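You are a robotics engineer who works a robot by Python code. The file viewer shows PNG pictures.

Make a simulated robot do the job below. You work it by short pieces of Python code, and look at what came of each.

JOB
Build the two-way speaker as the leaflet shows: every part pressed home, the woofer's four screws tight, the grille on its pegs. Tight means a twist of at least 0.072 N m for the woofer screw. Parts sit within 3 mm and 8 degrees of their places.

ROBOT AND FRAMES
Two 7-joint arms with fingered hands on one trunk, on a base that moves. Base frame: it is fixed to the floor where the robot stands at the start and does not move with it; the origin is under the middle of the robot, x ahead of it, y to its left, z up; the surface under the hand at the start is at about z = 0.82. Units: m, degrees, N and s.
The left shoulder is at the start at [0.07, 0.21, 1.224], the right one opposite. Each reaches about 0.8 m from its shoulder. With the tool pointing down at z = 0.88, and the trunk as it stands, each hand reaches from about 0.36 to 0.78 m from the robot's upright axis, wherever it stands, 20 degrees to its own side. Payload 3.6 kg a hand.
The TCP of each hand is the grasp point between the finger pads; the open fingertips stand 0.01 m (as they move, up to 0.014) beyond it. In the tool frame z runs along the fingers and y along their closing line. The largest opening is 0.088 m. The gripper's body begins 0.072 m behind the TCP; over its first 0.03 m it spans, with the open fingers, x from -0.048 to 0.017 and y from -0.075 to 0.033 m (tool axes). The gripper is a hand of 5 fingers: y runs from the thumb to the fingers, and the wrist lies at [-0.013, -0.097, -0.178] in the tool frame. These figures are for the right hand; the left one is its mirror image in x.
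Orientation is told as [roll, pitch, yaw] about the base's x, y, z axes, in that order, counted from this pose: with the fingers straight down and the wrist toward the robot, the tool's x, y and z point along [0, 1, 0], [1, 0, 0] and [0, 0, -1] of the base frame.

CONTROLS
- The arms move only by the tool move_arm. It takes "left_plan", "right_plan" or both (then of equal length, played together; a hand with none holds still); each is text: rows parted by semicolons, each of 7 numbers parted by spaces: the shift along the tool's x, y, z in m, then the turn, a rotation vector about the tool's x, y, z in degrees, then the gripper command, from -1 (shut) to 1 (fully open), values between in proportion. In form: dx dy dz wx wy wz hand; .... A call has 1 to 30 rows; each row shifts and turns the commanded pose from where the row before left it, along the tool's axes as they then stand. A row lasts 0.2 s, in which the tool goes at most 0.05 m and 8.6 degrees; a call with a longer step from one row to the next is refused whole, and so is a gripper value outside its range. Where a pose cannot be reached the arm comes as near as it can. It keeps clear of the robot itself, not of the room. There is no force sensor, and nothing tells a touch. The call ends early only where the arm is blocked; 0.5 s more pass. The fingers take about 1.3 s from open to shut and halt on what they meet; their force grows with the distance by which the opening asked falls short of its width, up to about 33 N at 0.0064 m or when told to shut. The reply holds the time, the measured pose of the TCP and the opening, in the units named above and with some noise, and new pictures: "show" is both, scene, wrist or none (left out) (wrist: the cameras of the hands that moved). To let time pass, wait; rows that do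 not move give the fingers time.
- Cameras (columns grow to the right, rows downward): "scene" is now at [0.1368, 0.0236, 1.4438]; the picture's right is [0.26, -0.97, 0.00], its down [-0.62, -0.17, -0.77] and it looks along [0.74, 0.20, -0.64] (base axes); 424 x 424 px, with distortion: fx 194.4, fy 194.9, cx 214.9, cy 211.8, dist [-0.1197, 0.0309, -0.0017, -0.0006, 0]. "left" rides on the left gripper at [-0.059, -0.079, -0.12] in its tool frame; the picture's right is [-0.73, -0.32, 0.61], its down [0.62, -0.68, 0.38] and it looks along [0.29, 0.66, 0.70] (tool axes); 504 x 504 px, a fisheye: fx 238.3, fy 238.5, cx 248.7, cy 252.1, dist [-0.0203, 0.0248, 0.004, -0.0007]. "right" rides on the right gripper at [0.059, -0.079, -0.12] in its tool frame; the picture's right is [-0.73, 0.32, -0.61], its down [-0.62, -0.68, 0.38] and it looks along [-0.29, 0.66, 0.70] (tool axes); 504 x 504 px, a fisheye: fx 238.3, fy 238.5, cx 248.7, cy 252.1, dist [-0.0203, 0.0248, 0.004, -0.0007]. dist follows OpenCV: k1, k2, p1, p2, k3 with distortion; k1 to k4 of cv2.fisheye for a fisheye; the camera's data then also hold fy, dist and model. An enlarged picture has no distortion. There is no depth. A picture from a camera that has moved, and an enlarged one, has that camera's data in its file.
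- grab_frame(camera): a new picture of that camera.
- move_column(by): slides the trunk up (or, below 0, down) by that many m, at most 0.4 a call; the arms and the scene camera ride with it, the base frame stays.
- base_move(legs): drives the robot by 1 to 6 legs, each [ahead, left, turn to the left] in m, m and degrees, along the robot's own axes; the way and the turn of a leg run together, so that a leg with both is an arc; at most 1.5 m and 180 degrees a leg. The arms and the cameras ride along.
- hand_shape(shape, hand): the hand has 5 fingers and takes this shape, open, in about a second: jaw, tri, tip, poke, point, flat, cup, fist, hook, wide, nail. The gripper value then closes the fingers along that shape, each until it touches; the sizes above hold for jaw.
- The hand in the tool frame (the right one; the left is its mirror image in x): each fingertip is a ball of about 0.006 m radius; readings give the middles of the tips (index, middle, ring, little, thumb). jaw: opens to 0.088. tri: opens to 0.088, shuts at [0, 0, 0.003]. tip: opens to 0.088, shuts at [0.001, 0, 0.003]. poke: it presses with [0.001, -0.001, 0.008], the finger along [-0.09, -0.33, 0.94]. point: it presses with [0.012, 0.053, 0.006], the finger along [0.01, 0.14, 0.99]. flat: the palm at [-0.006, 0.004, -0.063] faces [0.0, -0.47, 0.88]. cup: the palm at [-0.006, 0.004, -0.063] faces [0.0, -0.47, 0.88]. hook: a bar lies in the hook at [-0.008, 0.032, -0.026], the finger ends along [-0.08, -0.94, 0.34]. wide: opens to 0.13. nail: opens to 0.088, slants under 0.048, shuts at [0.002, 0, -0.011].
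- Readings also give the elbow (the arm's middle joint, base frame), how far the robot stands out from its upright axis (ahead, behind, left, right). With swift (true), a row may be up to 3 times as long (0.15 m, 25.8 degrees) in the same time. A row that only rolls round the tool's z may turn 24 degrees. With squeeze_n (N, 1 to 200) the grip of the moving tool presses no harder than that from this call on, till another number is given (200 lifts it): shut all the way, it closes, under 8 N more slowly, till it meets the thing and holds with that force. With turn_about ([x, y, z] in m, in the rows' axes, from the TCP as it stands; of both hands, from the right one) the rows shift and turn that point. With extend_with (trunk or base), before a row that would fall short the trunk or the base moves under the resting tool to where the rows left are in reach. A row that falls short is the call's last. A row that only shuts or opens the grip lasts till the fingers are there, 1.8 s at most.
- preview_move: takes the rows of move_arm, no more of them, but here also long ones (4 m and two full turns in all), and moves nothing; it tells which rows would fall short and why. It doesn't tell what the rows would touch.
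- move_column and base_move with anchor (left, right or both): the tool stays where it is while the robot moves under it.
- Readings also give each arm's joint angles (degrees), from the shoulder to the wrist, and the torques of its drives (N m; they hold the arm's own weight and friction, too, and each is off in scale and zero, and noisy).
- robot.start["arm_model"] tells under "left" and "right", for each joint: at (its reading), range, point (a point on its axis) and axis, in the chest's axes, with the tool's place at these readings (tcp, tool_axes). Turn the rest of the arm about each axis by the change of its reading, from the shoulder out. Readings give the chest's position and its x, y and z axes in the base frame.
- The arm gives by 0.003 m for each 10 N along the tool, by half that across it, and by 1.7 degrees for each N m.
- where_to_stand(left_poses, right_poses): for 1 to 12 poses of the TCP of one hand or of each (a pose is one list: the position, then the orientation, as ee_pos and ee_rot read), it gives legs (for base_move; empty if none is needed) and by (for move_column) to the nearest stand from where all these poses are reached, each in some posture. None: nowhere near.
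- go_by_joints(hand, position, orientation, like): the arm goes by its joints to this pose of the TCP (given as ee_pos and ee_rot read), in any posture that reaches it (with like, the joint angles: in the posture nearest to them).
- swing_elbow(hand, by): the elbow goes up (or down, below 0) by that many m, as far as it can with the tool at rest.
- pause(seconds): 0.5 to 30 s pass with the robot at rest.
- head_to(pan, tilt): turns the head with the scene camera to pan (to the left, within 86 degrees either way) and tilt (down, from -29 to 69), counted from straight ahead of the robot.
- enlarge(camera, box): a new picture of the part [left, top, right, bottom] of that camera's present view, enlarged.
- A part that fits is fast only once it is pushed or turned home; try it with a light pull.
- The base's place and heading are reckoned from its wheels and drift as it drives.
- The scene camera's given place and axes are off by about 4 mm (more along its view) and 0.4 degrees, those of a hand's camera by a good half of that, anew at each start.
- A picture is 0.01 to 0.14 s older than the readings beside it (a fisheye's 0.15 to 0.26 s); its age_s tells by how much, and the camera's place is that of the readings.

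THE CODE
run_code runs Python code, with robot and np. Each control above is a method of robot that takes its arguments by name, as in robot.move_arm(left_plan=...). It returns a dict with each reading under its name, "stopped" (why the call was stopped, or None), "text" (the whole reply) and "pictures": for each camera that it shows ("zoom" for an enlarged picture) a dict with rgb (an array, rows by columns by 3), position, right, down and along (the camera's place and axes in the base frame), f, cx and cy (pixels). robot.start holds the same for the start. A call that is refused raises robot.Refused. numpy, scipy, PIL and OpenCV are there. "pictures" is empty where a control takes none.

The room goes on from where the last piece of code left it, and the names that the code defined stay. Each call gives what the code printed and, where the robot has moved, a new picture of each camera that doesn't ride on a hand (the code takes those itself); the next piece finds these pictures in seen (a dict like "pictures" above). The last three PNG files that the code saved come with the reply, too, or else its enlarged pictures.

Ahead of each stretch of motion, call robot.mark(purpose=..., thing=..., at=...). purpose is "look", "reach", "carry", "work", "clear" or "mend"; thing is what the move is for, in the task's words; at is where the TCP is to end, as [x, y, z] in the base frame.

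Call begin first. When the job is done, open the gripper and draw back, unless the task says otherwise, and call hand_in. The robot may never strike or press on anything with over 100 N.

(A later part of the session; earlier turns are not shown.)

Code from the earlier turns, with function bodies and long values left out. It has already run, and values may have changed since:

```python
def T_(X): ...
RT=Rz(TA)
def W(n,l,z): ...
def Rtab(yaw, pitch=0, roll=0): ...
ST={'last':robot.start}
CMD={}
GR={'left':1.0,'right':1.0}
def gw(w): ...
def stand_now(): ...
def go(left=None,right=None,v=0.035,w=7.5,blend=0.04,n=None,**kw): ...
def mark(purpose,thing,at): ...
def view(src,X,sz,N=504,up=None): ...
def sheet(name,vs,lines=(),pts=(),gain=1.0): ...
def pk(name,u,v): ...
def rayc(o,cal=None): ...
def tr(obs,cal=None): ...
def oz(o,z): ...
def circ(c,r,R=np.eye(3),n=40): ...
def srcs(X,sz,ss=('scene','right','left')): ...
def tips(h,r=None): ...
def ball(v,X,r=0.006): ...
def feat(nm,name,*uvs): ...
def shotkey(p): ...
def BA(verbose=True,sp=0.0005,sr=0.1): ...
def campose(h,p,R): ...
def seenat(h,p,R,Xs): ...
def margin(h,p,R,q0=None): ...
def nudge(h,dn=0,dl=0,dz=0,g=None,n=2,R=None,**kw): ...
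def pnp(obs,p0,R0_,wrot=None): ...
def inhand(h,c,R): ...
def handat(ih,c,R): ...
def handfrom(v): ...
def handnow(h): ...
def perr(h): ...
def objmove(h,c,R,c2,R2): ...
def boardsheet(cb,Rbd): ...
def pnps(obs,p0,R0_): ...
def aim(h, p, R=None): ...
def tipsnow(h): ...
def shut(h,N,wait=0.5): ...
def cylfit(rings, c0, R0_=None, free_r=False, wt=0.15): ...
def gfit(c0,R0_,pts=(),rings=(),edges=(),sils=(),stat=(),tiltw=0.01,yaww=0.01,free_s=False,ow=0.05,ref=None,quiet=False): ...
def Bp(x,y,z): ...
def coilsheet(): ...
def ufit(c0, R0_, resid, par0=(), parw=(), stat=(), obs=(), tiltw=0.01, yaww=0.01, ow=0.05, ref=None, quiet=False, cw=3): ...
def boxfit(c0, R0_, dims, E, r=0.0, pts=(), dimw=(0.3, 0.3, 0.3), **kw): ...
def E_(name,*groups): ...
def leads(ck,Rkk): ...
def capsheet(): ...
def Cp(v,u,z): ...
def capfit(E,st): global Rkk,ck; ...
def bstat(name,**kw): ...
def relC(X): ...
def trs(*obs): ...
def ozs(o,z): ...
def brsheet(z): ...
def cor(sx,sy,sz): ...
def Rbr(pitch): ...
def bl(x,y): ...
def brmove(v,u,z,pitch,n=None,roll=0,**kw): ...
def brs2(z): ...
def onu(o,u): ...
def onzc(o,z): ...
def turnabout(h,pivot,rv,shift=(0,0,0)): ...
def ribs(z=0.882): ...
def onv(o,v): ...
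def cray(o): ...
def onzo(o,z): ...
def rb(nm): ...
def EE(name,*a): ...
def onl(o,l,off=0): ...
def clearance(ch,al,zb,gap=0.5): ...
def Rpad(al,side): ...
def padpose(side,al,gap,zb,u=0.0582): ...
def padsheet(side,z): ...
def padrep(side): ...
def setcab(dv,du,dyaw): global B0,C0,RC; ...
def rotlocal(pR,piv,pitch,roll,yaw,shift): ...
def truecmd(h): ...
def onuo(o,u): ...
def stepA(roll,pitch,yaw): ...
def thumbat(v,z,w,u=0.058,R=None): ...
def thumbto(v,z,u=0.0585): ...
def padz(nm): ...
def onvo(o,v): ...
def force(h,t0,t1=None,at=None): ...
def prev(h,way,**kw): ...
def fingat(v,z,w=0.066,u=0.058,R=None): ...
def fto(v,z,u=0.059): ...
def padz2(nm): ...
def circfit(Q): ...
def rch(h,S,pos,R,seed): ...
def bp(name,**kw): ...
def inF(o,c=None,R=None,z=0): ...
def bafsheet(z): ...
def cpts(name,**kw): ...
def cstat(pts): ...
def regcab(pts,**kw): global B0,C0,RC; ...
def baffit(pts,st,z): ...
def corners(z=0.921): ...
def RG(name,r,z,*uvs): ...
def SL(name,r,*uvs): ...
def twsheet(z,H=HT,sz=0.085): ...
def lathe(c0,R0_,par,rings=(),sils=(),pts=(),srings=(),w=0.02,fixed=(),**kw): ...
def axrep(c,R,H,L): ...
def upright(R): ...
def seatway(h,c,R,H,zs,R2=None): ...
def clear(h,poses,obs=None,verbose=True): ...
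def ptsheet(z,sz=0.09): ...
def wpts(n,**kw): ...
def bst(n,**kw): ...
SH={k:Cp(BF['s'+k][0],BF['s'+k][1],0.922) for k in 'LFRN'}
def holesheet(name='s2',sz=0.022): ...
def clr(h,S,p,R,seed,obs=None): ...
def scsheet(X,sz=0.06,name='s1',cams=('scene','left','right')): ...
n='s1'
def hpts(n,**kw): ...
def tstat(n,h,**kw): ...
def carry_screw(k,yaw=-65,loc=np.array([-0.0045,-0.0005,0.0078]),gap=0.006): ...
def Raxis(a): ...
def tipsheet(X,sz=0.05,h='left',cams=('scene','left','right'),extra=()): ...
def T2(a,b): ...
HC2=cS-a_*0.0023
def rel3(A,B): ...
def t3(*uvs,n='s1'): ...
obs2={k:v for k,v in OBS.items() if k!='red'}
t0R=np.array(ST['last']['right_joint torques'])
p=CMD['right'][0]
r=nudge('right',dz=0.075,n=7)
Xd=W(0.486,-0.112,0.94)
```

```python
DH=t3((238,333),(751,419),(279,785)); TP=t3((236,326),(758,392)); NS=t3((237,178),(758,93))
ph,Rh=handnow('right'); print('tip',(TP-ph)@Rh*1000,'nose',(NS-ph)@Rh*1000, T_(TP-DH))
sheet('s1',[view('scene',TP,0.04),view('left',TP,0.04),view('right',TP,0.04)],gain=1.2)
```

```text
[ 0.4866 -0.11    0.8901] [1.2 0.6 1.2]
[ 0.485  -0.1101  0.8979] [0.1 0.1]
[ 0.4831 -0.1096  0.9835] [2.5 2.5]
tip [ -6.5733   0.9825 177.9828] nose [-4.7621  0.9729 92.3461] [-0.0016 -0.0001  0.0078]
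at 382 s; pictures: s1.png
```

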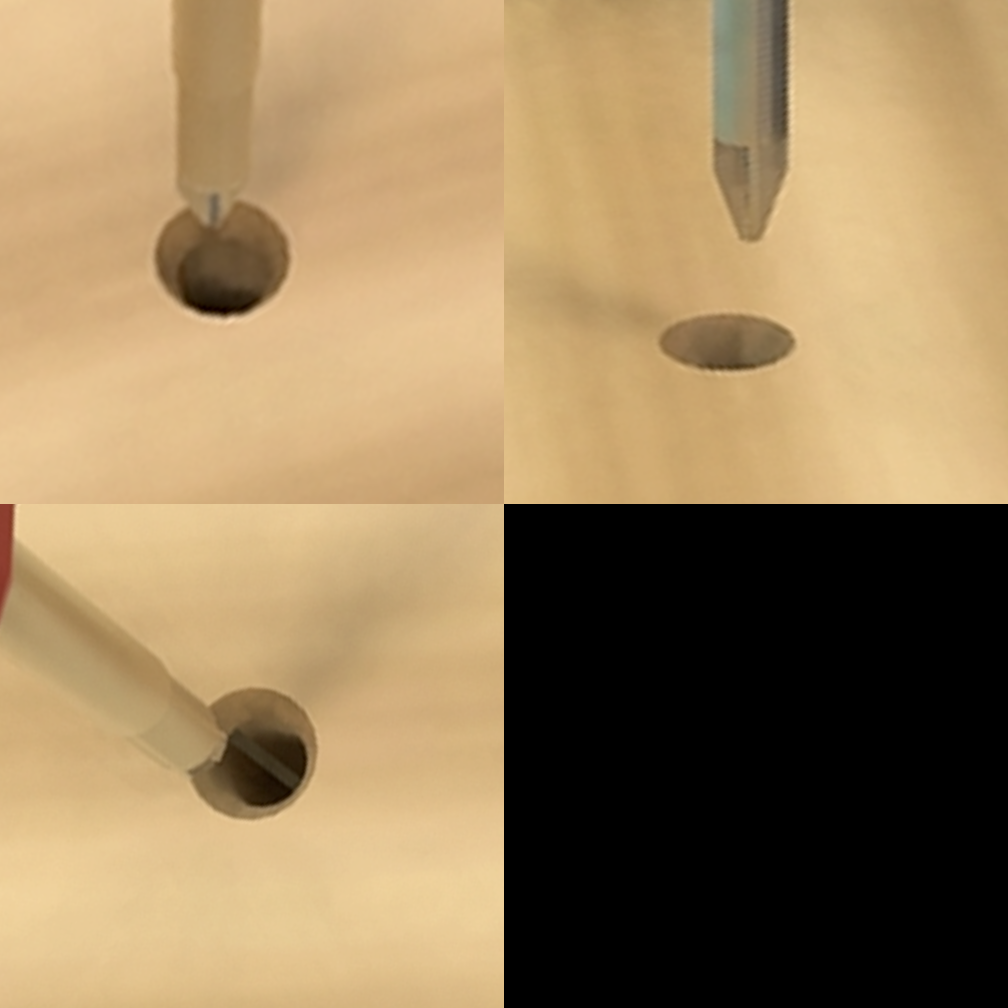

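```python
TIPLOC=np.array([-0.0066,0.001,0.178])
def tipto(X,R): return X-R@TIPLOC
Rg=Rtab(85); p=CMD['right'][0]
S1=W(0.5845,-0.166,0.8415)
way=[(tipto(W(0.50,-0.115,0.907),Rtab(89)),Rtab(89),None),(tipto(W(0.575,-0.16,0.90),Rg),Rg,None),(tipto(S1+[0,0,0.009],Rg),Rg,None)]
print(clear('right',[w_[:2] for w_ in way],obs2))
mark('reach','screw',tipto(S1,Rg))
r=go(right=way,blend=0.025,v=0.03)
scsheet(S1+[0,0,0.004],0.04)
```

```text
({'yellow': (np.float64(0.094), 'palm'), 'leaflet': (np.float64(0.045), 'flange'), 'block': (np.float64(0.202), 'palm'), 'cab': (np.float64(0.289), 'palm')}, array([ 95.,  50., -88., 102., 115., -64., -37.]), array([ 0.38, -0.48,  1.18]))
right T [ 0.5776 -0.165   1.0282] err mm [-0.2  1.4 -0.3] deg [-0.1 -0.2  0.1] w 0.0291 q [ 108   50 -105  103  124  -56  -41] elb [ 0.38 -0.47  1.22]
at 384 s; pictures: scene, s1.png
```

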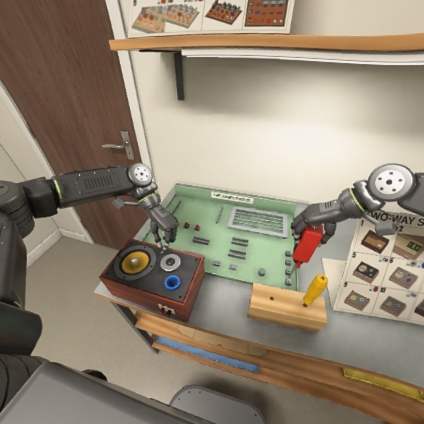

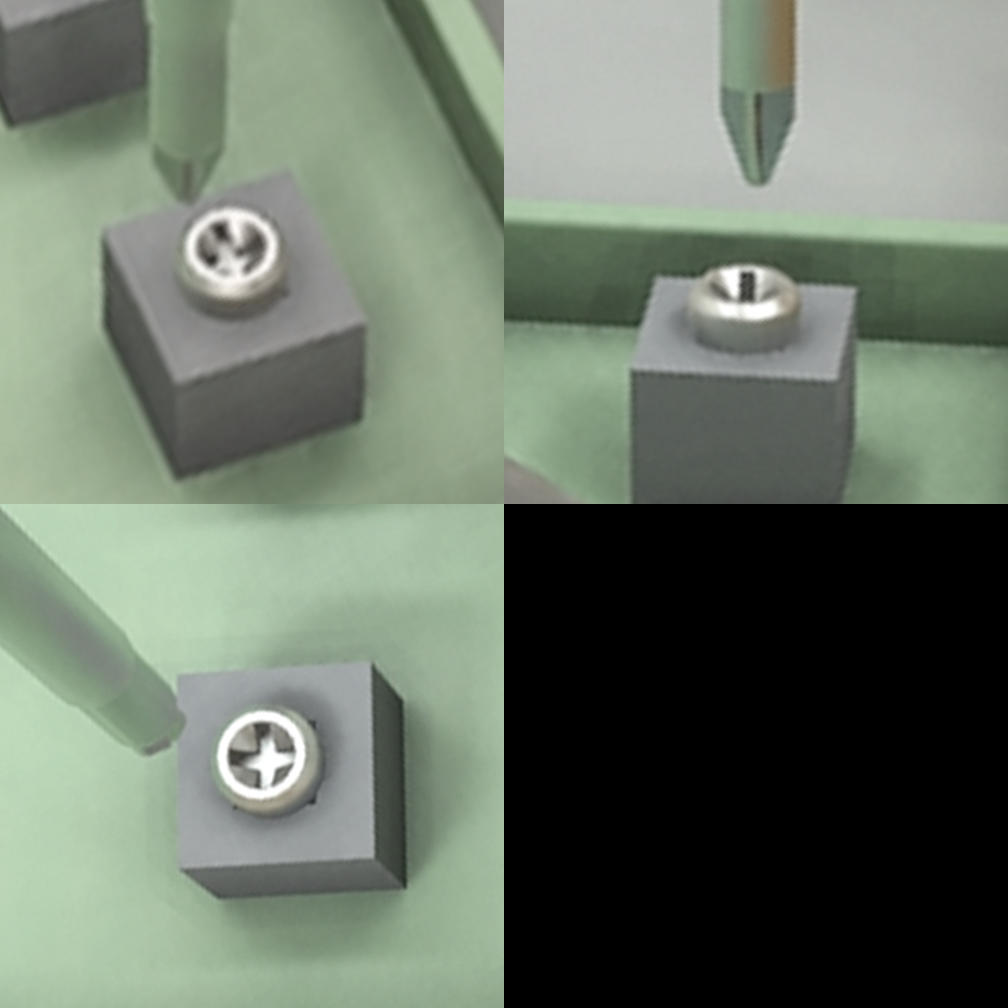

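```python
def relpts(A,B,n='s1'):
    # A-B from rays of the same pictures (camera offsets cancel)
    Xb,eb=tr([pk(n,*u) for u in B]); M=[];y=[]
    for ua,ub in zip(A,B):
        ca,da=rayc(pk(n,*ua)); cb,db=rayc(pk(n,*ub)); L=(Xb-cb)@db; P=np.eye(3)-np.outer(da,da); M.append(P); y.append(-P@(cb+L*db-ca))
    M=np.vstack(M); y=np.concatenate(y); d=np.linalg.lstsq(M,y,rcond=None)[0]
    print('rel (n,l,z) mm',(d@RT*1000).round(2),'res',((M@d-y)*1000).round(1).max(),'ref',T_(Xb)); return d
d=relpts(((190,200),(758,183)),((230,246),(745,284)))
d3=relpts(((190,200),(758,183),(174,734)),((230,246),(745,284),(261,756)))
```

```text
rel (n,l,z) mm [-1.73  4.13 10.91] res 0.2 ref [ 0.5853 -0.1682  0.8411]
rel (n,l,z) mm [-1.28  4.22 10.95] res 0.5 ref [ 0.585  -0.1674  0.8417]
at 384 s; pictures: none, as the robot has not moved
```

```python
p=CMD['right'][0]; dd=-(d+d3)/2
r=go(right=[(p+dd*[1,1,0.5],None,None),(p+dd+[0,0,0.001],None,None)],n=4,blend=0.003)
t0R=np.array(ST['last']['right_joint torques'])
scsheet(S1+[0,0,0.002],0.03)
```

```text
right T [ 0.5811 -0.171   1.0186] err mm [ 1.7 -0.4  0. ] deg [-0.1 -0.2  0.1] w 0.0291 q [ 107   50 -105  103  124  -56  -42] elb [ 0.38 -0.48  1.21]
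at 385 s; pictures: scene, s1.png
```

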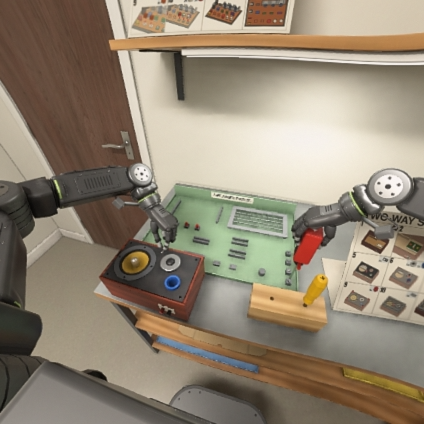

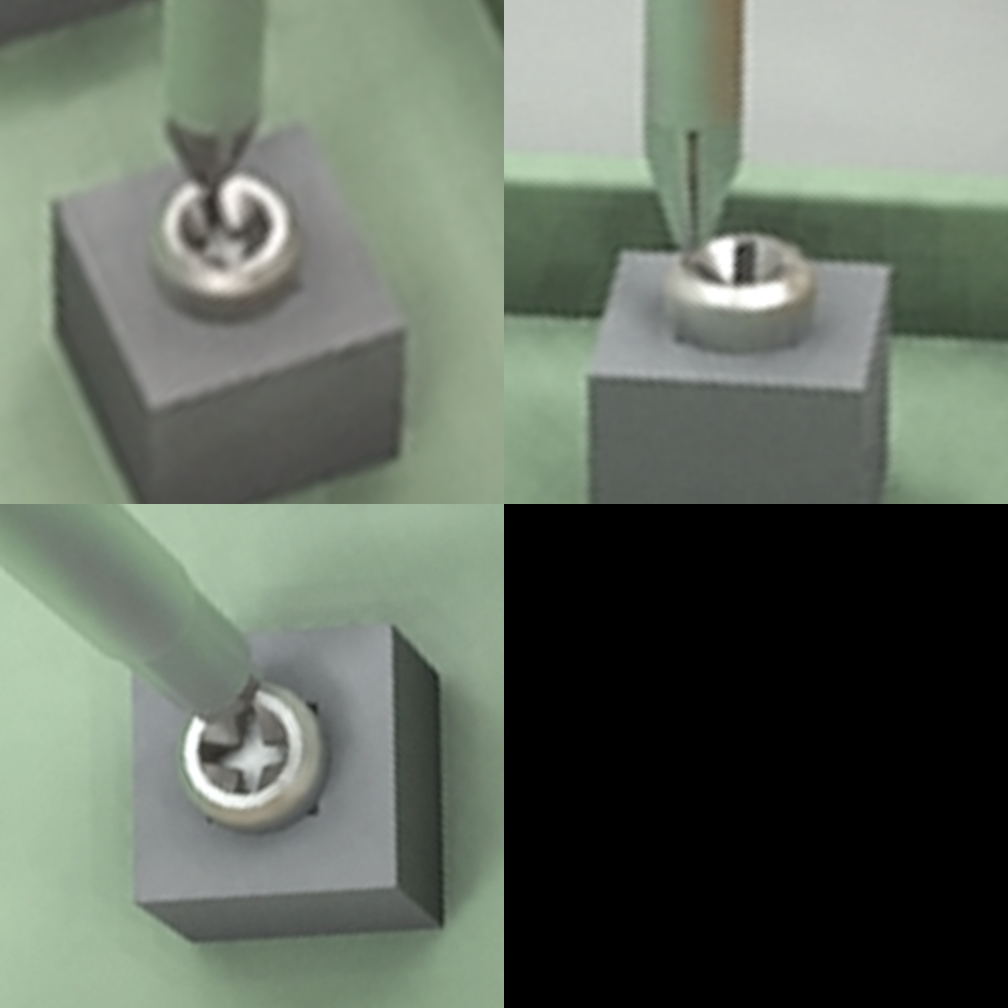

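```python
r=nudge('right',dn=-0.0022,n=2)
scsheet(S1+[0,0,0.002],0.03)
```

```text
right T [ 0.5786 -0.1684  1.0198] err mm [1.4 2.2 1.2] deg [-0.1 -0.2  0.1] w 0.0291 q [ 107   50 -105  103  123  -56  -42] elb [ 0.37 -0.48  1.21]
at 386 s; pictures: scene, s1.png
```

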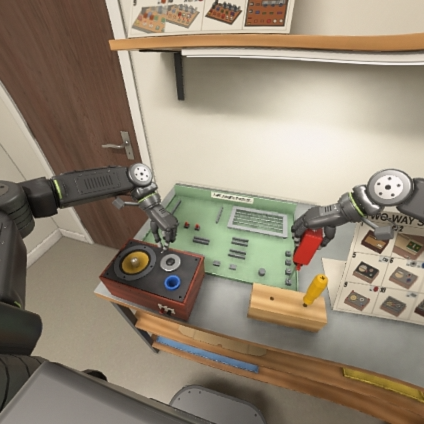

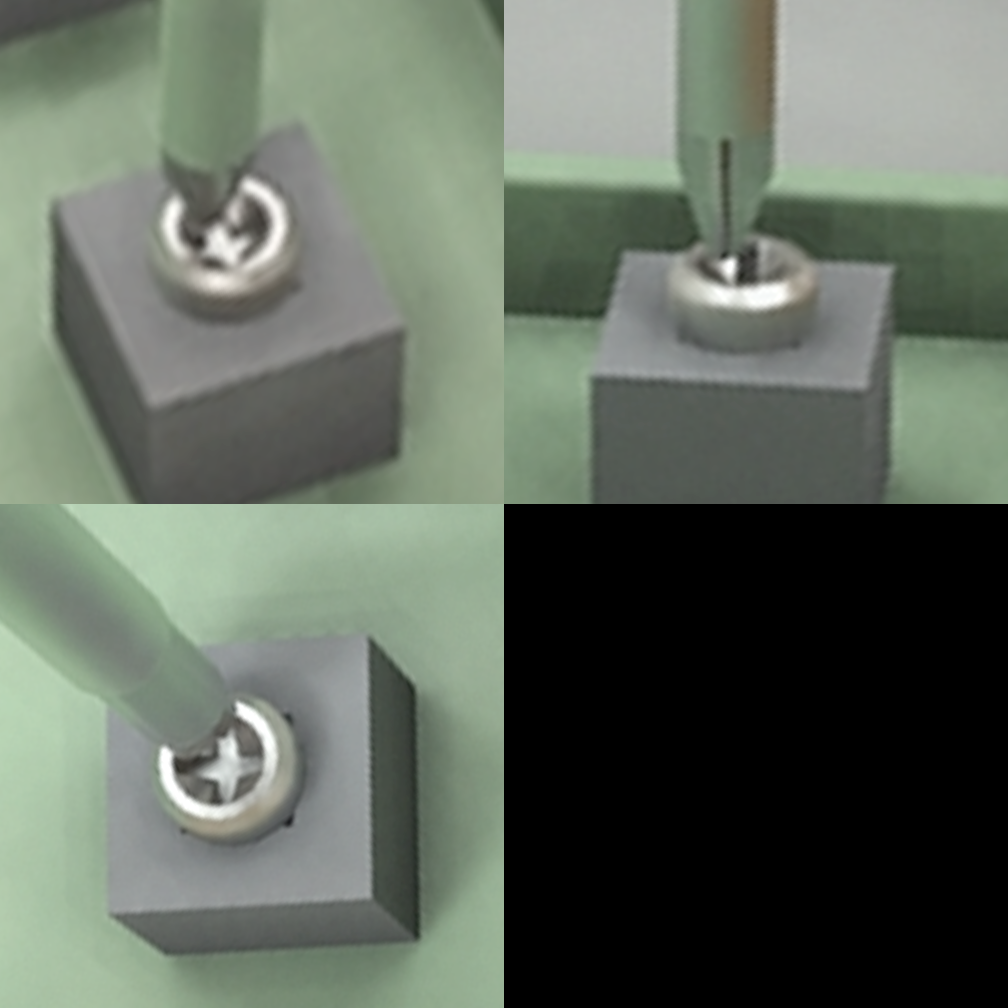

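```python
mark('work','screw',CMD['right'][0]-[0,0,0.005])
r=nudge('right',dn=-0.0007,dl=-0.0005,dz=-0.005,n=3)
print(force('right',t0R,at=TIPLOC))
scsheet(S1+[0,0,0.002],0.03)
```

```text
right T [ 0.5767 -0.1675  1.0168] err mm [0.2 3.6 3.2] deg [-0.  -0.3  0.1] w 0.0291 q [ 107   50 -105  104  123  -55  -42] elb [ 0.37 -0.48  1.21]
(array([ 0.4,  0.1, -4.4]), array([-0.4 ,  0.26,  0.18, -0.05,  0.02, -0.02, -0.02]))
at 387 s; pictures: scene, s1.png
```

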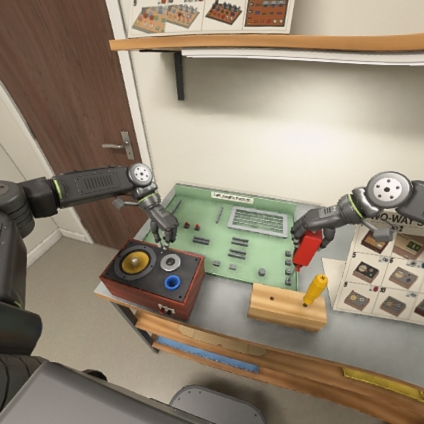

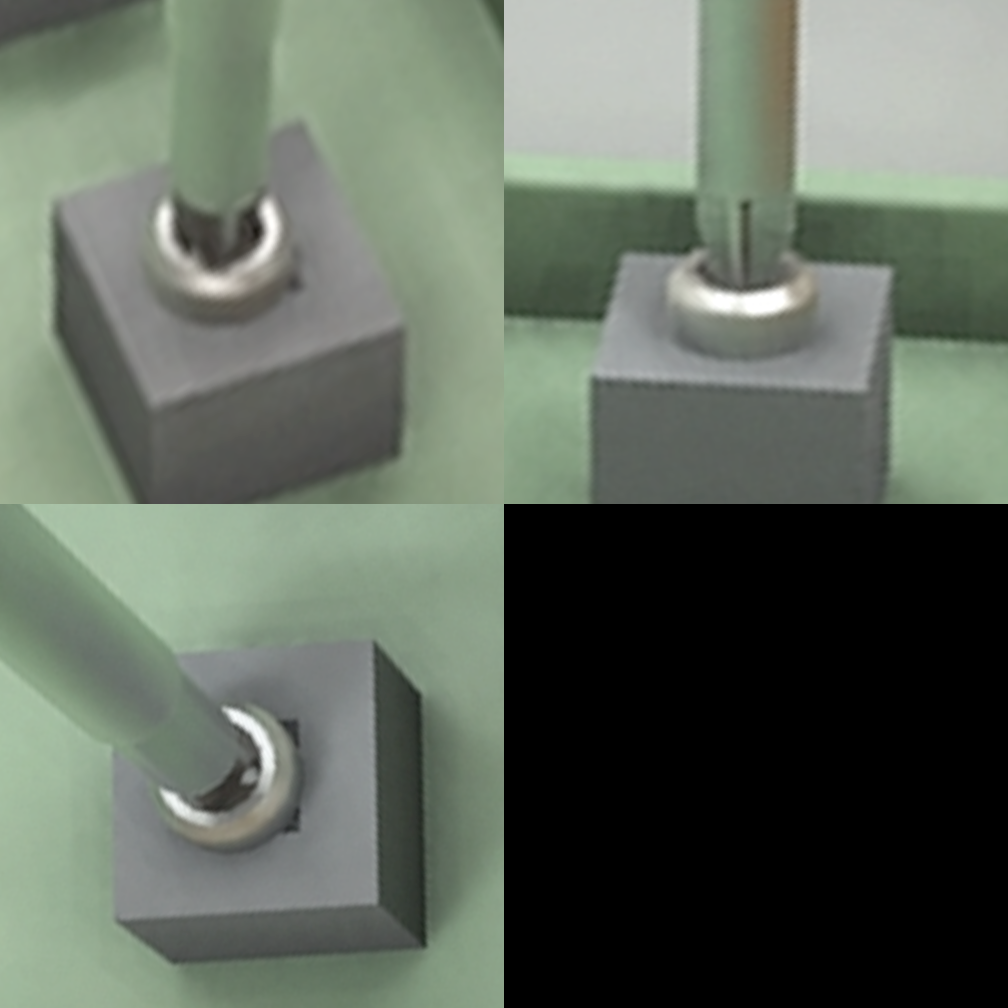

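```python
mark('carry','screw',CMD['right'][0]+[0,0,0.011])
r=nudge('right',dz=0.011,n=4)
scsheet(S1+[0,0,0.004],0.04)
```

```text
right T [ 0.5769 -0.1695  1.0258] err mm [0.5 1.6 1.2] deg [-0.1 -0.1  0.1] w 0.0291 q [ 107   50 -104  103  124  -57  -41] elb [ 0.37 -0.48  1.22]
at 388 s; pictures: scene, s1.png
```

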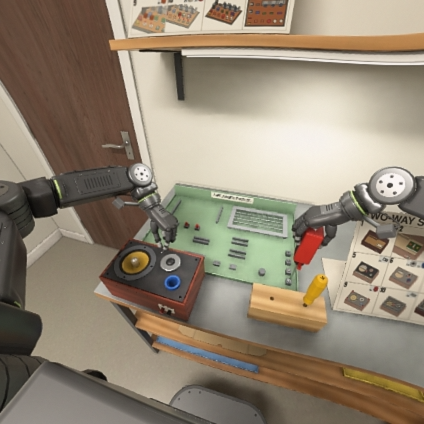

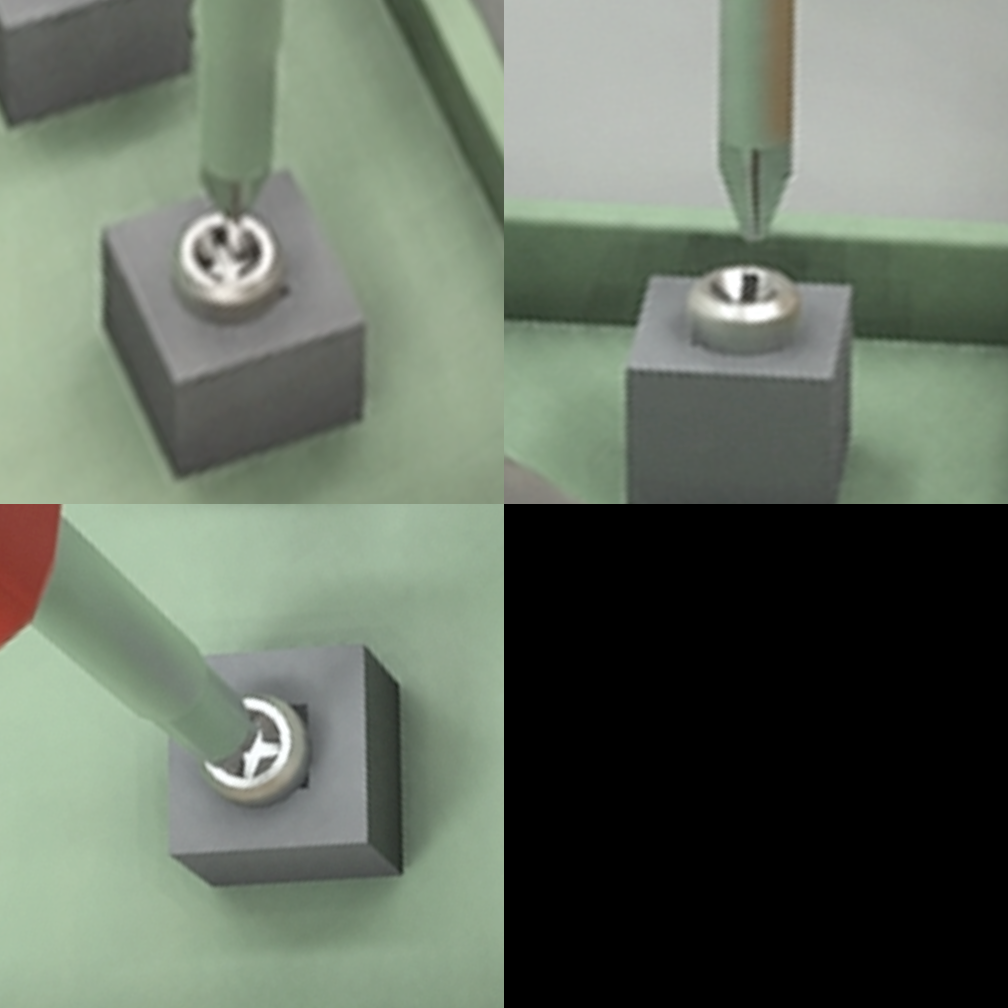

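```python
S=stand_now(); qL=ST['last']['left_joint angles']
for k in 'NFL':
    for yw in (-75,-90,-105,-120):
        for be in (76,):
            R_=Rtab(yw,0,be); print(k,yw,be,clr('left',S,SH[k]+[0,0,0.016]+R_[:,2]*0.008,R_,qL))
for pos,yw in (((0.43,-0.30,1.07),95),((0.43,-0.30,1.07),75),((0.44,-0.32,1.07),60)):
    print(pos,yw,clr('right',S,W(*pos),Rtab(yw),ST['last']['right_joint angles'],obs2))
```

```text
N -75 76 (array([  54.,  111., -112.,  142.,   85.,   37., -109.]), 0.0021, (0.027, 'palm/cab'), array([0.08, 0.46, 1.2 ]))
N -90 76 (array([ 122.,  145., -139.,  134.,  124.,  -38., -158.]), 0.0003, (0.027, 'palm/cab'), array([-0.03,  0.35,  1.01]))
N -105 76 (array([ 131.,  141., -139.,  125.,  129.,  -58., -161.]), 0.0, (0.023, 'palm/cab'), array([0.  , 0.37, 0.99]))
N -120 76 (array([ 137.,  134., -142.,  116.,  135.,  -72., -166.]), 0.0, (0.016, 'palm/cab'), array([0.04, 0.4 , 1.  ]))
F -75 76 (array([  72.,   97., -112.,  132.,  -71.,  -26.,   59.]), 0.0, (-0.007, 'cam2/cab'), array([0.15, 0.47, 1.15]))
F -90 76 (array([ 121.,  110., -145.,  125.,  152.,  -14., -170.]), 0.0221, (-0.012, 'cam2/cab'), array([0.1 , 0.45, 1.09]))
F -105 76 (array([ 124.,  101., -145.,  114.,  162.,  -34., -170.]), 0.0485, (0.004, 'palm/cab'), array([0.14, 0.46, 1.11]))
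F -120 76 (array([ 126.,   96., -145.,  108.,  162.,  -50., -170.]), 0.0645, (0.004, 'palm/cab'), array([0.16, 0.47, 1.13]))
L -75 76 (array([  61.,  109., -107.,  130.,   77.,   29.,  -91.]), 0.0, (0.004, 'palm/cab'), array([0.09, 0.46, 1.19]))
L -90 76 (array([ 137.,  140., -140.,  121.,  122.,  -46., -153.]), 0.0, (0.004, 'palm/cab'), array([0.03, 0.37, 0.98]))
L -105 76 (array([ 144.,  135., -142.,  110.,  129.,  -64., -160.]), 0.0, (0.005, 'palm/cab'), array([0.06, 0.39, 0.98]))
L -120 76 (array([ 141.,  122., -145.,  103.,  142.,  -72., -170.]), 0.0199, (0.012, 'palm/cab'), array([0.08, 0.43, 1.03]))
(0.43, -0.3, 1.07) 95 (array([ 123.,   84., -107.,  124.,  132.,  -79.,  -53.]), 0.0004, (0.081, 'palm/leaflet'), array([ 0.22, -0.56,  1.18]))
(0.43, -0.3, 1.07) 75 (array([104.,  90., -85., 131., 123., -73., -33.]), 0.0, (0.084, 'palm/leaflet'), array([ 0.19, -0.57,  1.17]))
(0.44, -0.32, 1.07) 60 (array([103.,  94., -83., 132., 116., -71., -20.]), 0.0, (0.079, 'palm/leaflet'), array([ 0.17, -0.57,  1.16]))
at 388 s; pictures: none, as the robot has not moved
```

```python
wr=[(tipto(W(0.582,-0.175,0.90),Rtab(80)),Rtab(80),None),(tipto(W(0.53,-0.255,0.925),Rtab(60)),Rtab(60),None),(tipto(W(0.45,-0.32,0.90),Rtab(45)),Rtab(45),None)]
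print(clear('right',[w_[:2] for w_ in wr],obs2)[0])
Rg=Rtab(-104); wl=[(HC2+[0,0,0.03],Rg,None)]
mark('mend','screw',HC2)
r=go(left=wl,right=wr)
r=robot.hand_shape(shape='nail',hand='left'); ST['last']=r; GR['left']=1.0
scsheet(HC2,0.045)
```

```text
{'yellow': (np.float64(0.134), 'palm'), 'leaflet': (np.float64(0.065), 'palm'), 'block': (np.float64(0.249), 'palm'), 'cab': (np.float64(0.33), 'palm')}
left T [0.5405 0.2147 0.9552] err mm [-0.5  0.5 -0.1] deg [-0.1 -0.1 -0.1] w 0.0034 q [  99   66 -107   98  130  -73  -82] elb [0.31 0.43 1.17]
right T [ 0.444  -0.3141  1.0789] err mm [-0.6  1.9  0.9] deg [-0.1 -0.   0.2] w 0.0291 q [ 129   94 -104  137  106  -72    1] elb [ 0.17 -0.57  1.16]
at 392 s; pictures: scene, s1.png
```

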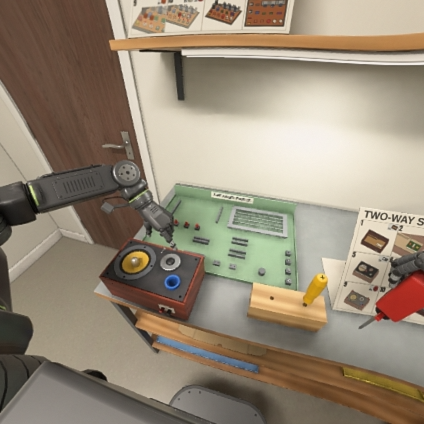

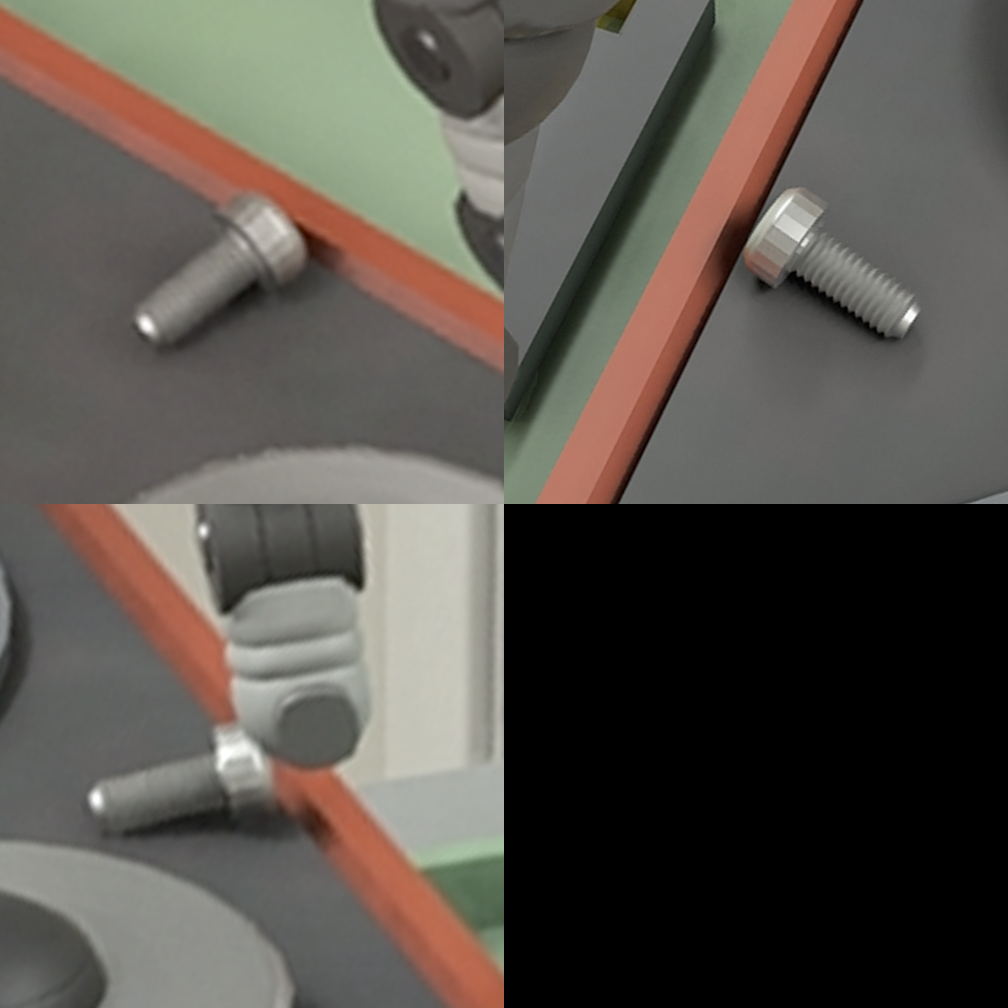

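```python
tipL=oz(pk(n,147,326),0.9211); nk=oz(pk(n,248,252),0.9231); print(relC(tipL),relC(nk),np.degrees(np.arctan2(*((nk-tipL)@RT)[1::-1])))
tipL=oz(pk(n,911,320),0.9211); nk=oz(pk(n,797,248),0.9231); print(relC(tipL),relC(nk),np.degrees(np.arctan2(*((nk-tipL)@RT)[1::-1])))
def rollway(k,yw,be,h0=0.975):
    R_=Rtab(yw,0,be); X_=SH[k]+[0,0,0.012]+R_[:,2]*0.007; p=CMD['left'][0]
    return [(np.r_[p[:2],0.965],None,None),(np.r_[(p[:2]+X_[:2])/2,h0],Rtab((yw-104)/2,0,be/2),None),(X_+[0,0,0.03],R_,None),(X_,R_,None)]
for k in 'NLF':
    for yw in (-60,-75,-90,-105):
        print(k,yw,prev('left',rollway(k,yw,70))[:230])
```

```text
[ 52.3  -3.9 921.1] [ 63.3  -6.7 923.1] -14.330495435067732
[ 51.8  -4.9 921.1] [ 63.7  -7.  923.1] -10.54168442596355
N -60 left hand would fall short: row 4, 5, 6 (row 4: joint 4 at its end (1 is at the shoulder); short by 0.023 m and 14.0 degrees; the last pose is in reach with the trunk moved by 0.05 m; with extend_with the robot looks for a place f
N -75 left hand would fall short: row 4, 5, 6 (row 4: joint 4 at its end (1 is at the shoulder); short by 0.005 m and 3.0 degrees; another posture of the arm reaches the last pose; with extend_with the robot looks for a place from which
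N -90 every row is in reach
N -105 every row is in reach
L -60 every row is in reach
L -75 every row is in reach
L -90 every row is in reach
L -105 every row is in reach
F -60 every row is in reach
F -75 every row is in reach
F -90 every row is in reach
F -105 left hand would fall short: row 6 (row 6: joint 3, 7 at its end (1 is at the shoulder); short by 0.011 m and 1.0 degrees; another posture of the arm reaches the last pose; with extend_with the robot looks for a place from which th
at 392 s; pictures: scene
```

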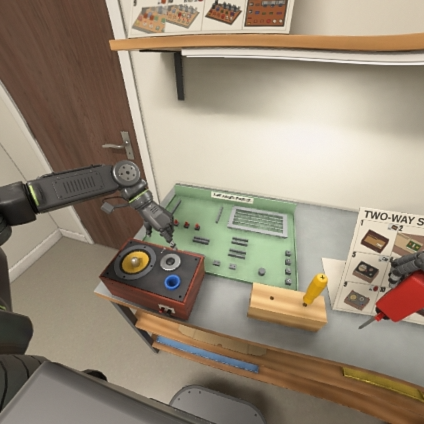

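```python
Rg=Rtab(-102); a_=W(np.cos(np.radians(-12))*0.985,np.sin(np.radians(-12))*0.985,0.172)
HC2=Cp(0.0635,-0.0068,0.9231)+a_*0.0016+W(0.001,0.001,0.001)
tl=np.array([-0.0025,-0.0002,-0.0113])
tg=HC2+[0,0,0.010]-Rg@tl
r=go(left=[(tg+[0,0,0.018],Rg,gw(0.030)),(tg+[0,0,0.006],Rg,gw(0.019)),(tg,Rg,gw(0.015))],n=9,blend=0.002,squeeze_n=200)
t0=np.array(ST['last']['left_joint torques'])
tp=tipsnow('left')[[0,4]]; print(r['left_fingertips'],((tp-HC2)@RT*1000).round(1))
scsheet(HC2+[0,0,0.004],0.05)
```

```text
left T [0.5416 0.2122 0.9217] err mm [-1.3  0.7 -1.4] deg [-0.1 -0.3 -0.1] w 0.0169 q [  95   65 -107   97  128  -68  -82] elb [0.31 0.43 1.16]
[[-0.0023, 0.0137, -0.0095], [0.0074, -0.0028, -0.0397], [0.0211, -0.0054, -0.0454], [0.0311, -0.0073, -0.0522], [-0.0025, -0.0159, -0.0122]] [[ -1.8 -13.5   7.6]
 [  4.1  15.4  10.4]]
at 394 s; pictures: scene, s1.png
```

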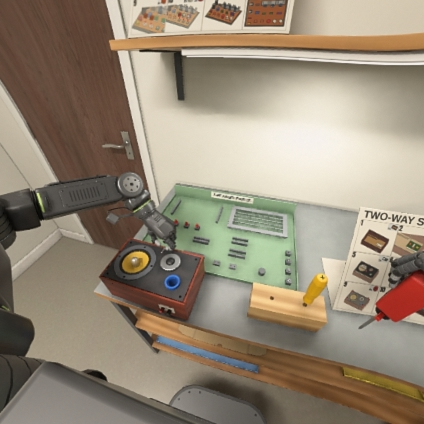

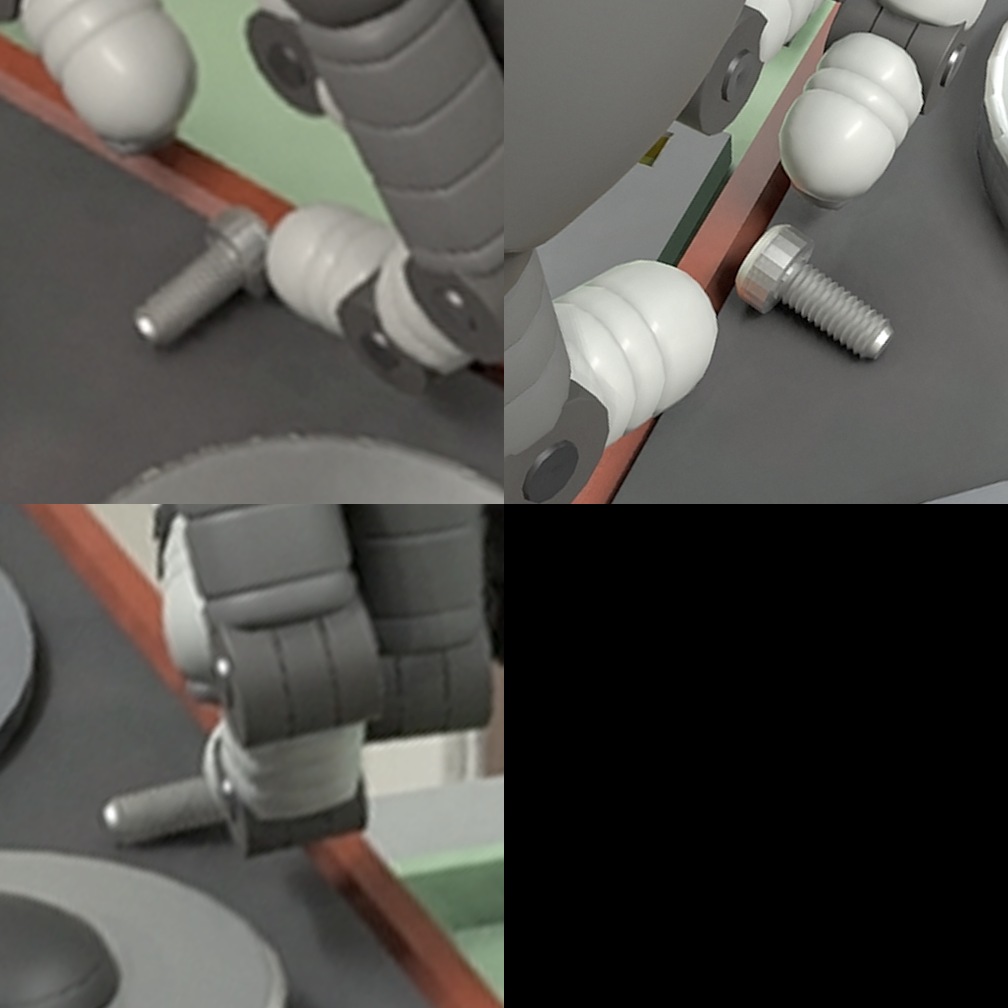

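```python
P_=[(pk(n,*uv),(0,0,-0.016)) for uv in ((147,326),(880,343))]+[(pk(n,*uv),(0,0,-0.004)) for uv in ((238,258),(789,280))]
st_=tstat(n,'left',i=(322,260),t=(130,75),i2=(838,142),t2=(650,330))
cS,RS=lathe(HC2+a_*0.002,Raxis(a_),dict(rs=0.0023),(),(),P_,stat=st_,tiltw=0.01,yaww=0.001,ow=0.15)
a2=RS[:,2]; HC3=cS-a2*0.0024; tp=tipsnow('left')[[0,4]]
print(a2@RT, np.degrees(np.arctan2(*(a2@RT)[1::-1])), T_(HC3),((tp-HC3)@RT*1000).round(1), 'tool',(HC3-tp.mean(0))@Rg*1000, ufit.res.round(1))
for A in (((322,260),(838,142)),((130,75),(650,330))): relpts(A,((238,258),(789,280)))
```

```text
centre [0.5432 0.2089 0.9242] rpy [ -4.27  82.67 -17.74] par [2.3] rms 0.23 max 0.54 {'scene': [1.3, -1.8, 0.7], 'left': [2.2, -2.7, -2.3]}
[ 0.9647 -0.2304  0.1273] -13.431057622550028 [0.5409 0.2095 0.9239] [[ -2.3 -10.8   8.1]
 [  3.7  18.2  10.9]] tool [0.0757 3.7757 9.483 ] [-0.2  0.1 -0.  -0.3 -0.1 -0.  -0.  -0.1 -0.1  0.5  0.1  0.1  0.2 -0.2 -0.   0.   0.2  0.1 -0.   0.5 -0.4 -0.1 -0.5  0.3]
rel (n,l,z) mm [ -0.84 -11.42   9.02] res 0.4 ref [0.5373 0.2112 0.9241]
rel (n,l,z) mm [ 6.09 18.04  9.99] res 0.3 ref [0.5373 0.2112 0.9241]
at 394 s; pictures: none, as the robot has not moved
```

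```python
p=CMD['left'][0]; dd=Rg@np.array([-0.0002,0.0033,0])
r=go(left=[(p+dd+[0,0,-0.002],None,None),(p+dd+[0,0,-0.0065],None,None)],n=4,blend=0.001)
tp=tipsnow('left')[[0,4]]; print(((tp-HC3)@RT*1000).round(1),force('left',t0))
scsheet(HC2+[0,0,0.002],0.045)
```

```text
left T [0.5412 0.208  0.9163] err mm [-0.8 -0.3 -0.3] deg [-0.1 -0.3 -0.1] w 0.0155 q [  94   65 -107   98  128  -67  -82] elb [0.31 0.43 1.16]
[[ -1.2 -14.    3.2]
 [  5.7  13.2   5.1]] (array([-0.4,  1.1,  0.5]), array([-0.11,  1.11, -0.03,  0.34,  0.03,  0.07, -0.02]))
at 396 s; pictures: scene, s1.png
```

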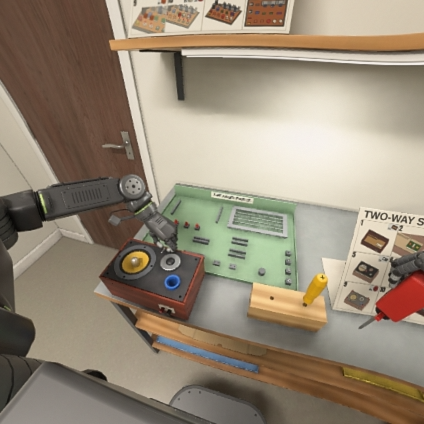

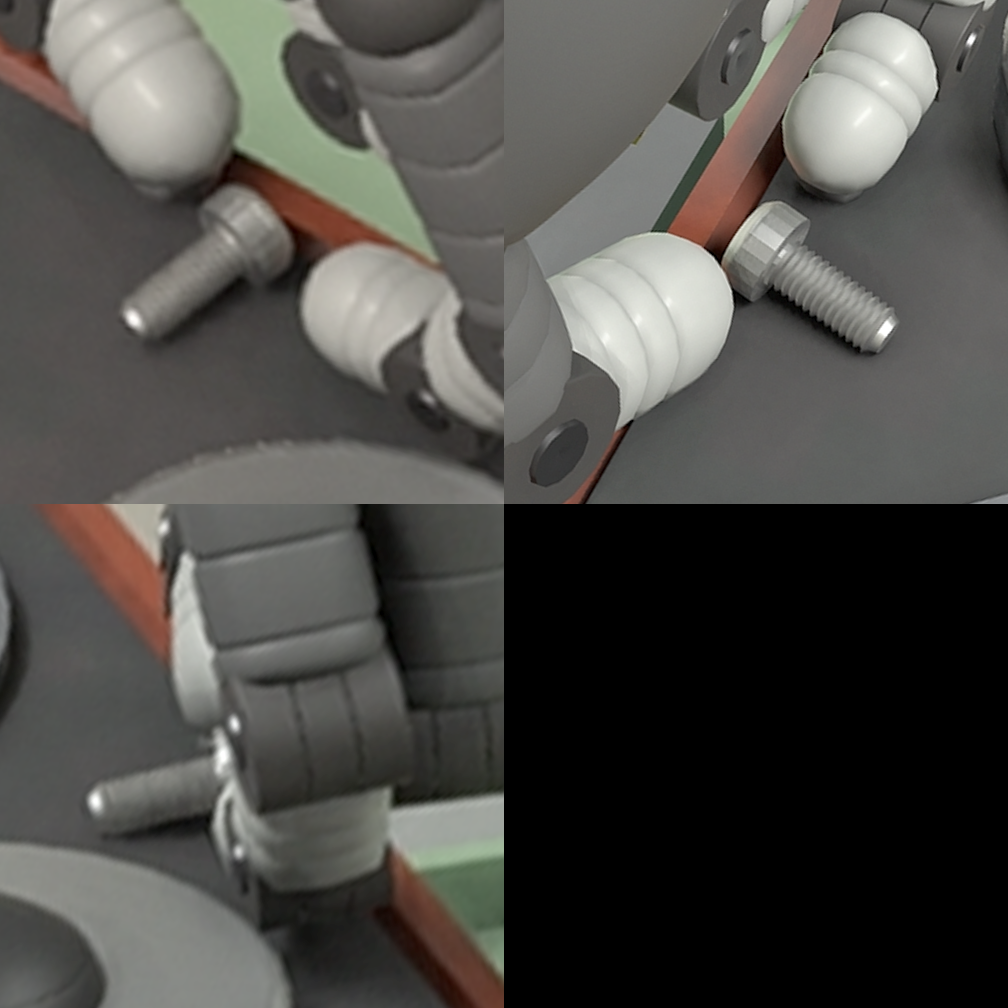

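```python
NK=((234,249),(780,263))
di=relpts(((363,303),(846,131)),NK); dt=relpts(((164,115),(658,308)),NK)
m=(di+dt)/2-a2*0.0016; print('tips mid rel band centre (tool)',m@Rg*1000)
```

```text
rel (n,l,z) mm [ -0.48 -14.66   3.44] res 0.1 ref [0.5379 0.2112 0.9237]
rel (n,l,z) mm [ 5.93 12.31  4.61] res 0.2 ref [0.5379 0.2112 0.9237]
tips mid rel band centre (tool) [ 1.3252  0.5421 -3.8167]
at 396 s; pictures: none, as the robot has not moved
```

```python
p=CMD['left'][0]; dd=Rg@np.array([-0.0014,0,0])
r=go(left=[(p+dd,None,None),(p+dd+[0,0,-0.0022],None,None)],n=3,blend=0.0005)
print(force('left',t0))
shut('left',6,wait=0.5)
print(force('left',t0))
scsheet(HC2+[0,0,0.002],0.04)
```

```text
left T [0.5386 0.2095 0.9165] err mm [-2.   0.9  2.1] deg [-0.1 -0.3 -0.1] w 0.016 q [  94   65 -107   98  128  -67  -82] elb [0.31 0.43 1.16]
(array([-0.4,  1.2, -2.2]), array([-0.01,  0.11, -0.03, -0.02,  0.03, -0.02, -0.06]))
width 0.0062 [[-0.0022, 0.0072, -0.0106], [0.0064, -0.0032, -0.0442], [-0.0023, -0.0103, -0.0114]]
(array([-1.4,  1.9, -1.9]), array([ 0.39,  0.82, -0.26,  0.34,  0.02,  0.06, -0.01]))
at 398 s; pictures: scene, s1.png
```

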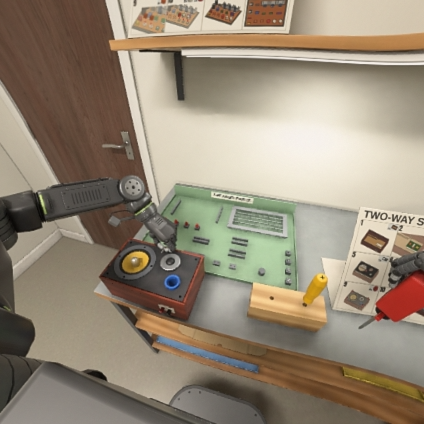

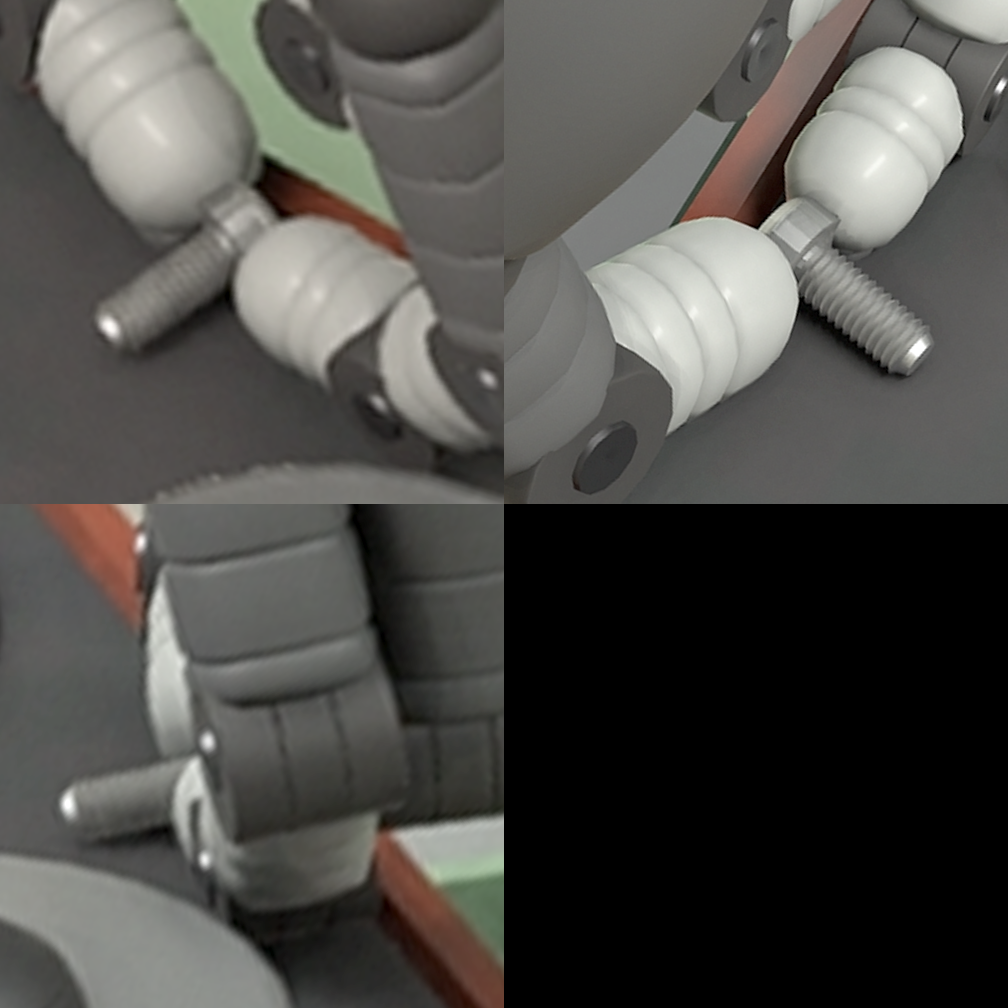

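```python
r=nudge('left',dz=0.008,n=3)
print(r['left_fingertips'],r['left_width'])
Xv=HC2+[0,0,0.008]
v1=[view('scene',Xv,0.04),view('left',Xv,0.04)]
r=robot.pause(seconds=3); ST['last']=r; print(r['left_fingertips'],r['left_width'])
sheet('s1',v1+[view('scene',Xv,0.04),view('left',Xv,0.04)],gain=1.3)
```

```text
left T [0.5403 0.2096 0.9219] err mm [-0.3  0.9 -0.5] deg [-0.1 -0.3 -0.1] w 0.0035 q [  95   65 -106   98  128  -68  -82] elb [0.31 0.43 1.16]
[[-0.0031, 0.0068, -0.0098], [0.0066, -0.0007, -0.0483], [0.0212, -0.0047, -0.0552], [0.0314, -0.0049, -0.0589], [-0.0019, -0.0091, -0.0119]] 0.0035
[[-0.0031, 0.0068, -0.0098], [0.0066, -0.0007, -0.0483], [0.0212, -0.0047, -0.0552], [0.0314, -0.0049, -0.0589], [-0.0019, -0.0091, -0.0119]] 0.0035
at 402 s; pictures: scene, s1.png
```

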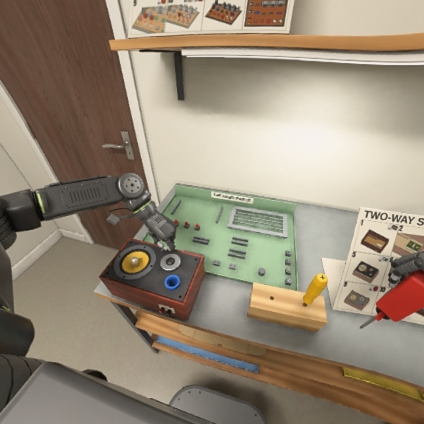

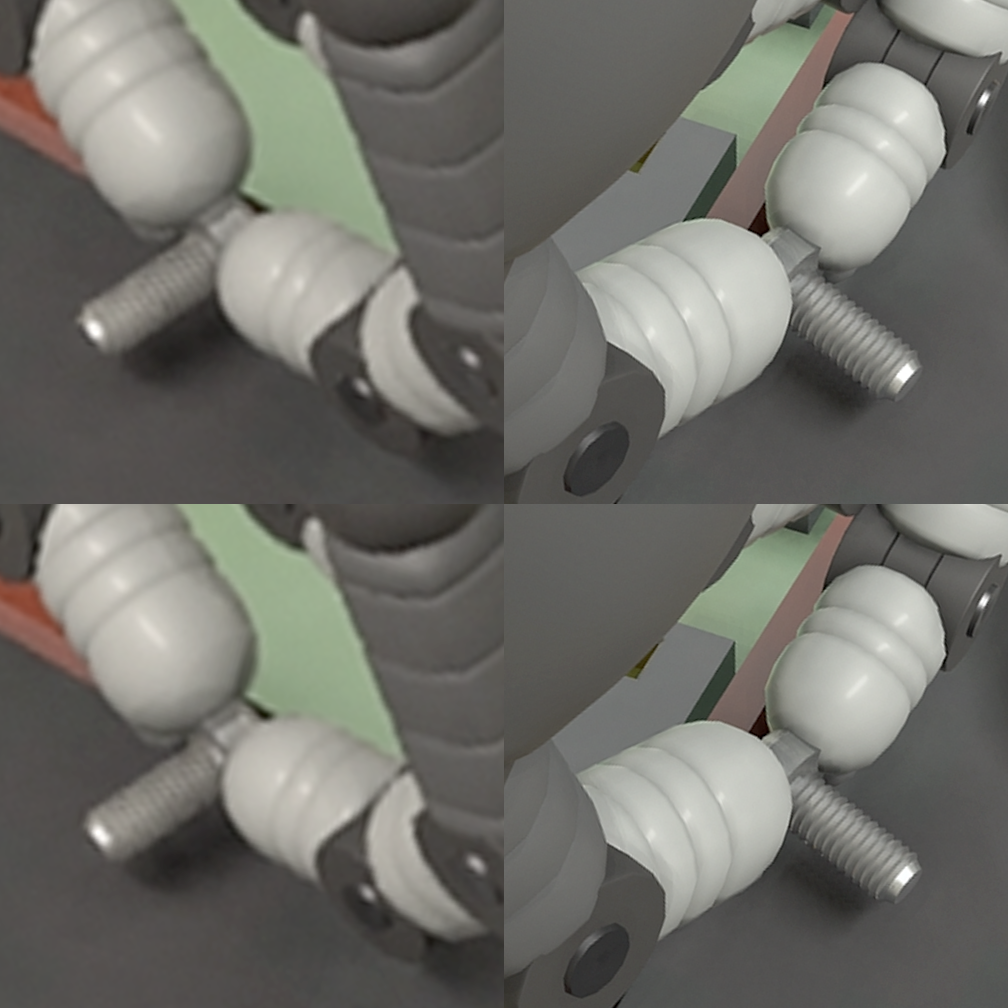

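```python
scsheet(Xv-W(0.004,0,0.002),0.035)
```

```text
at 402 s; pictures: s1.png
```

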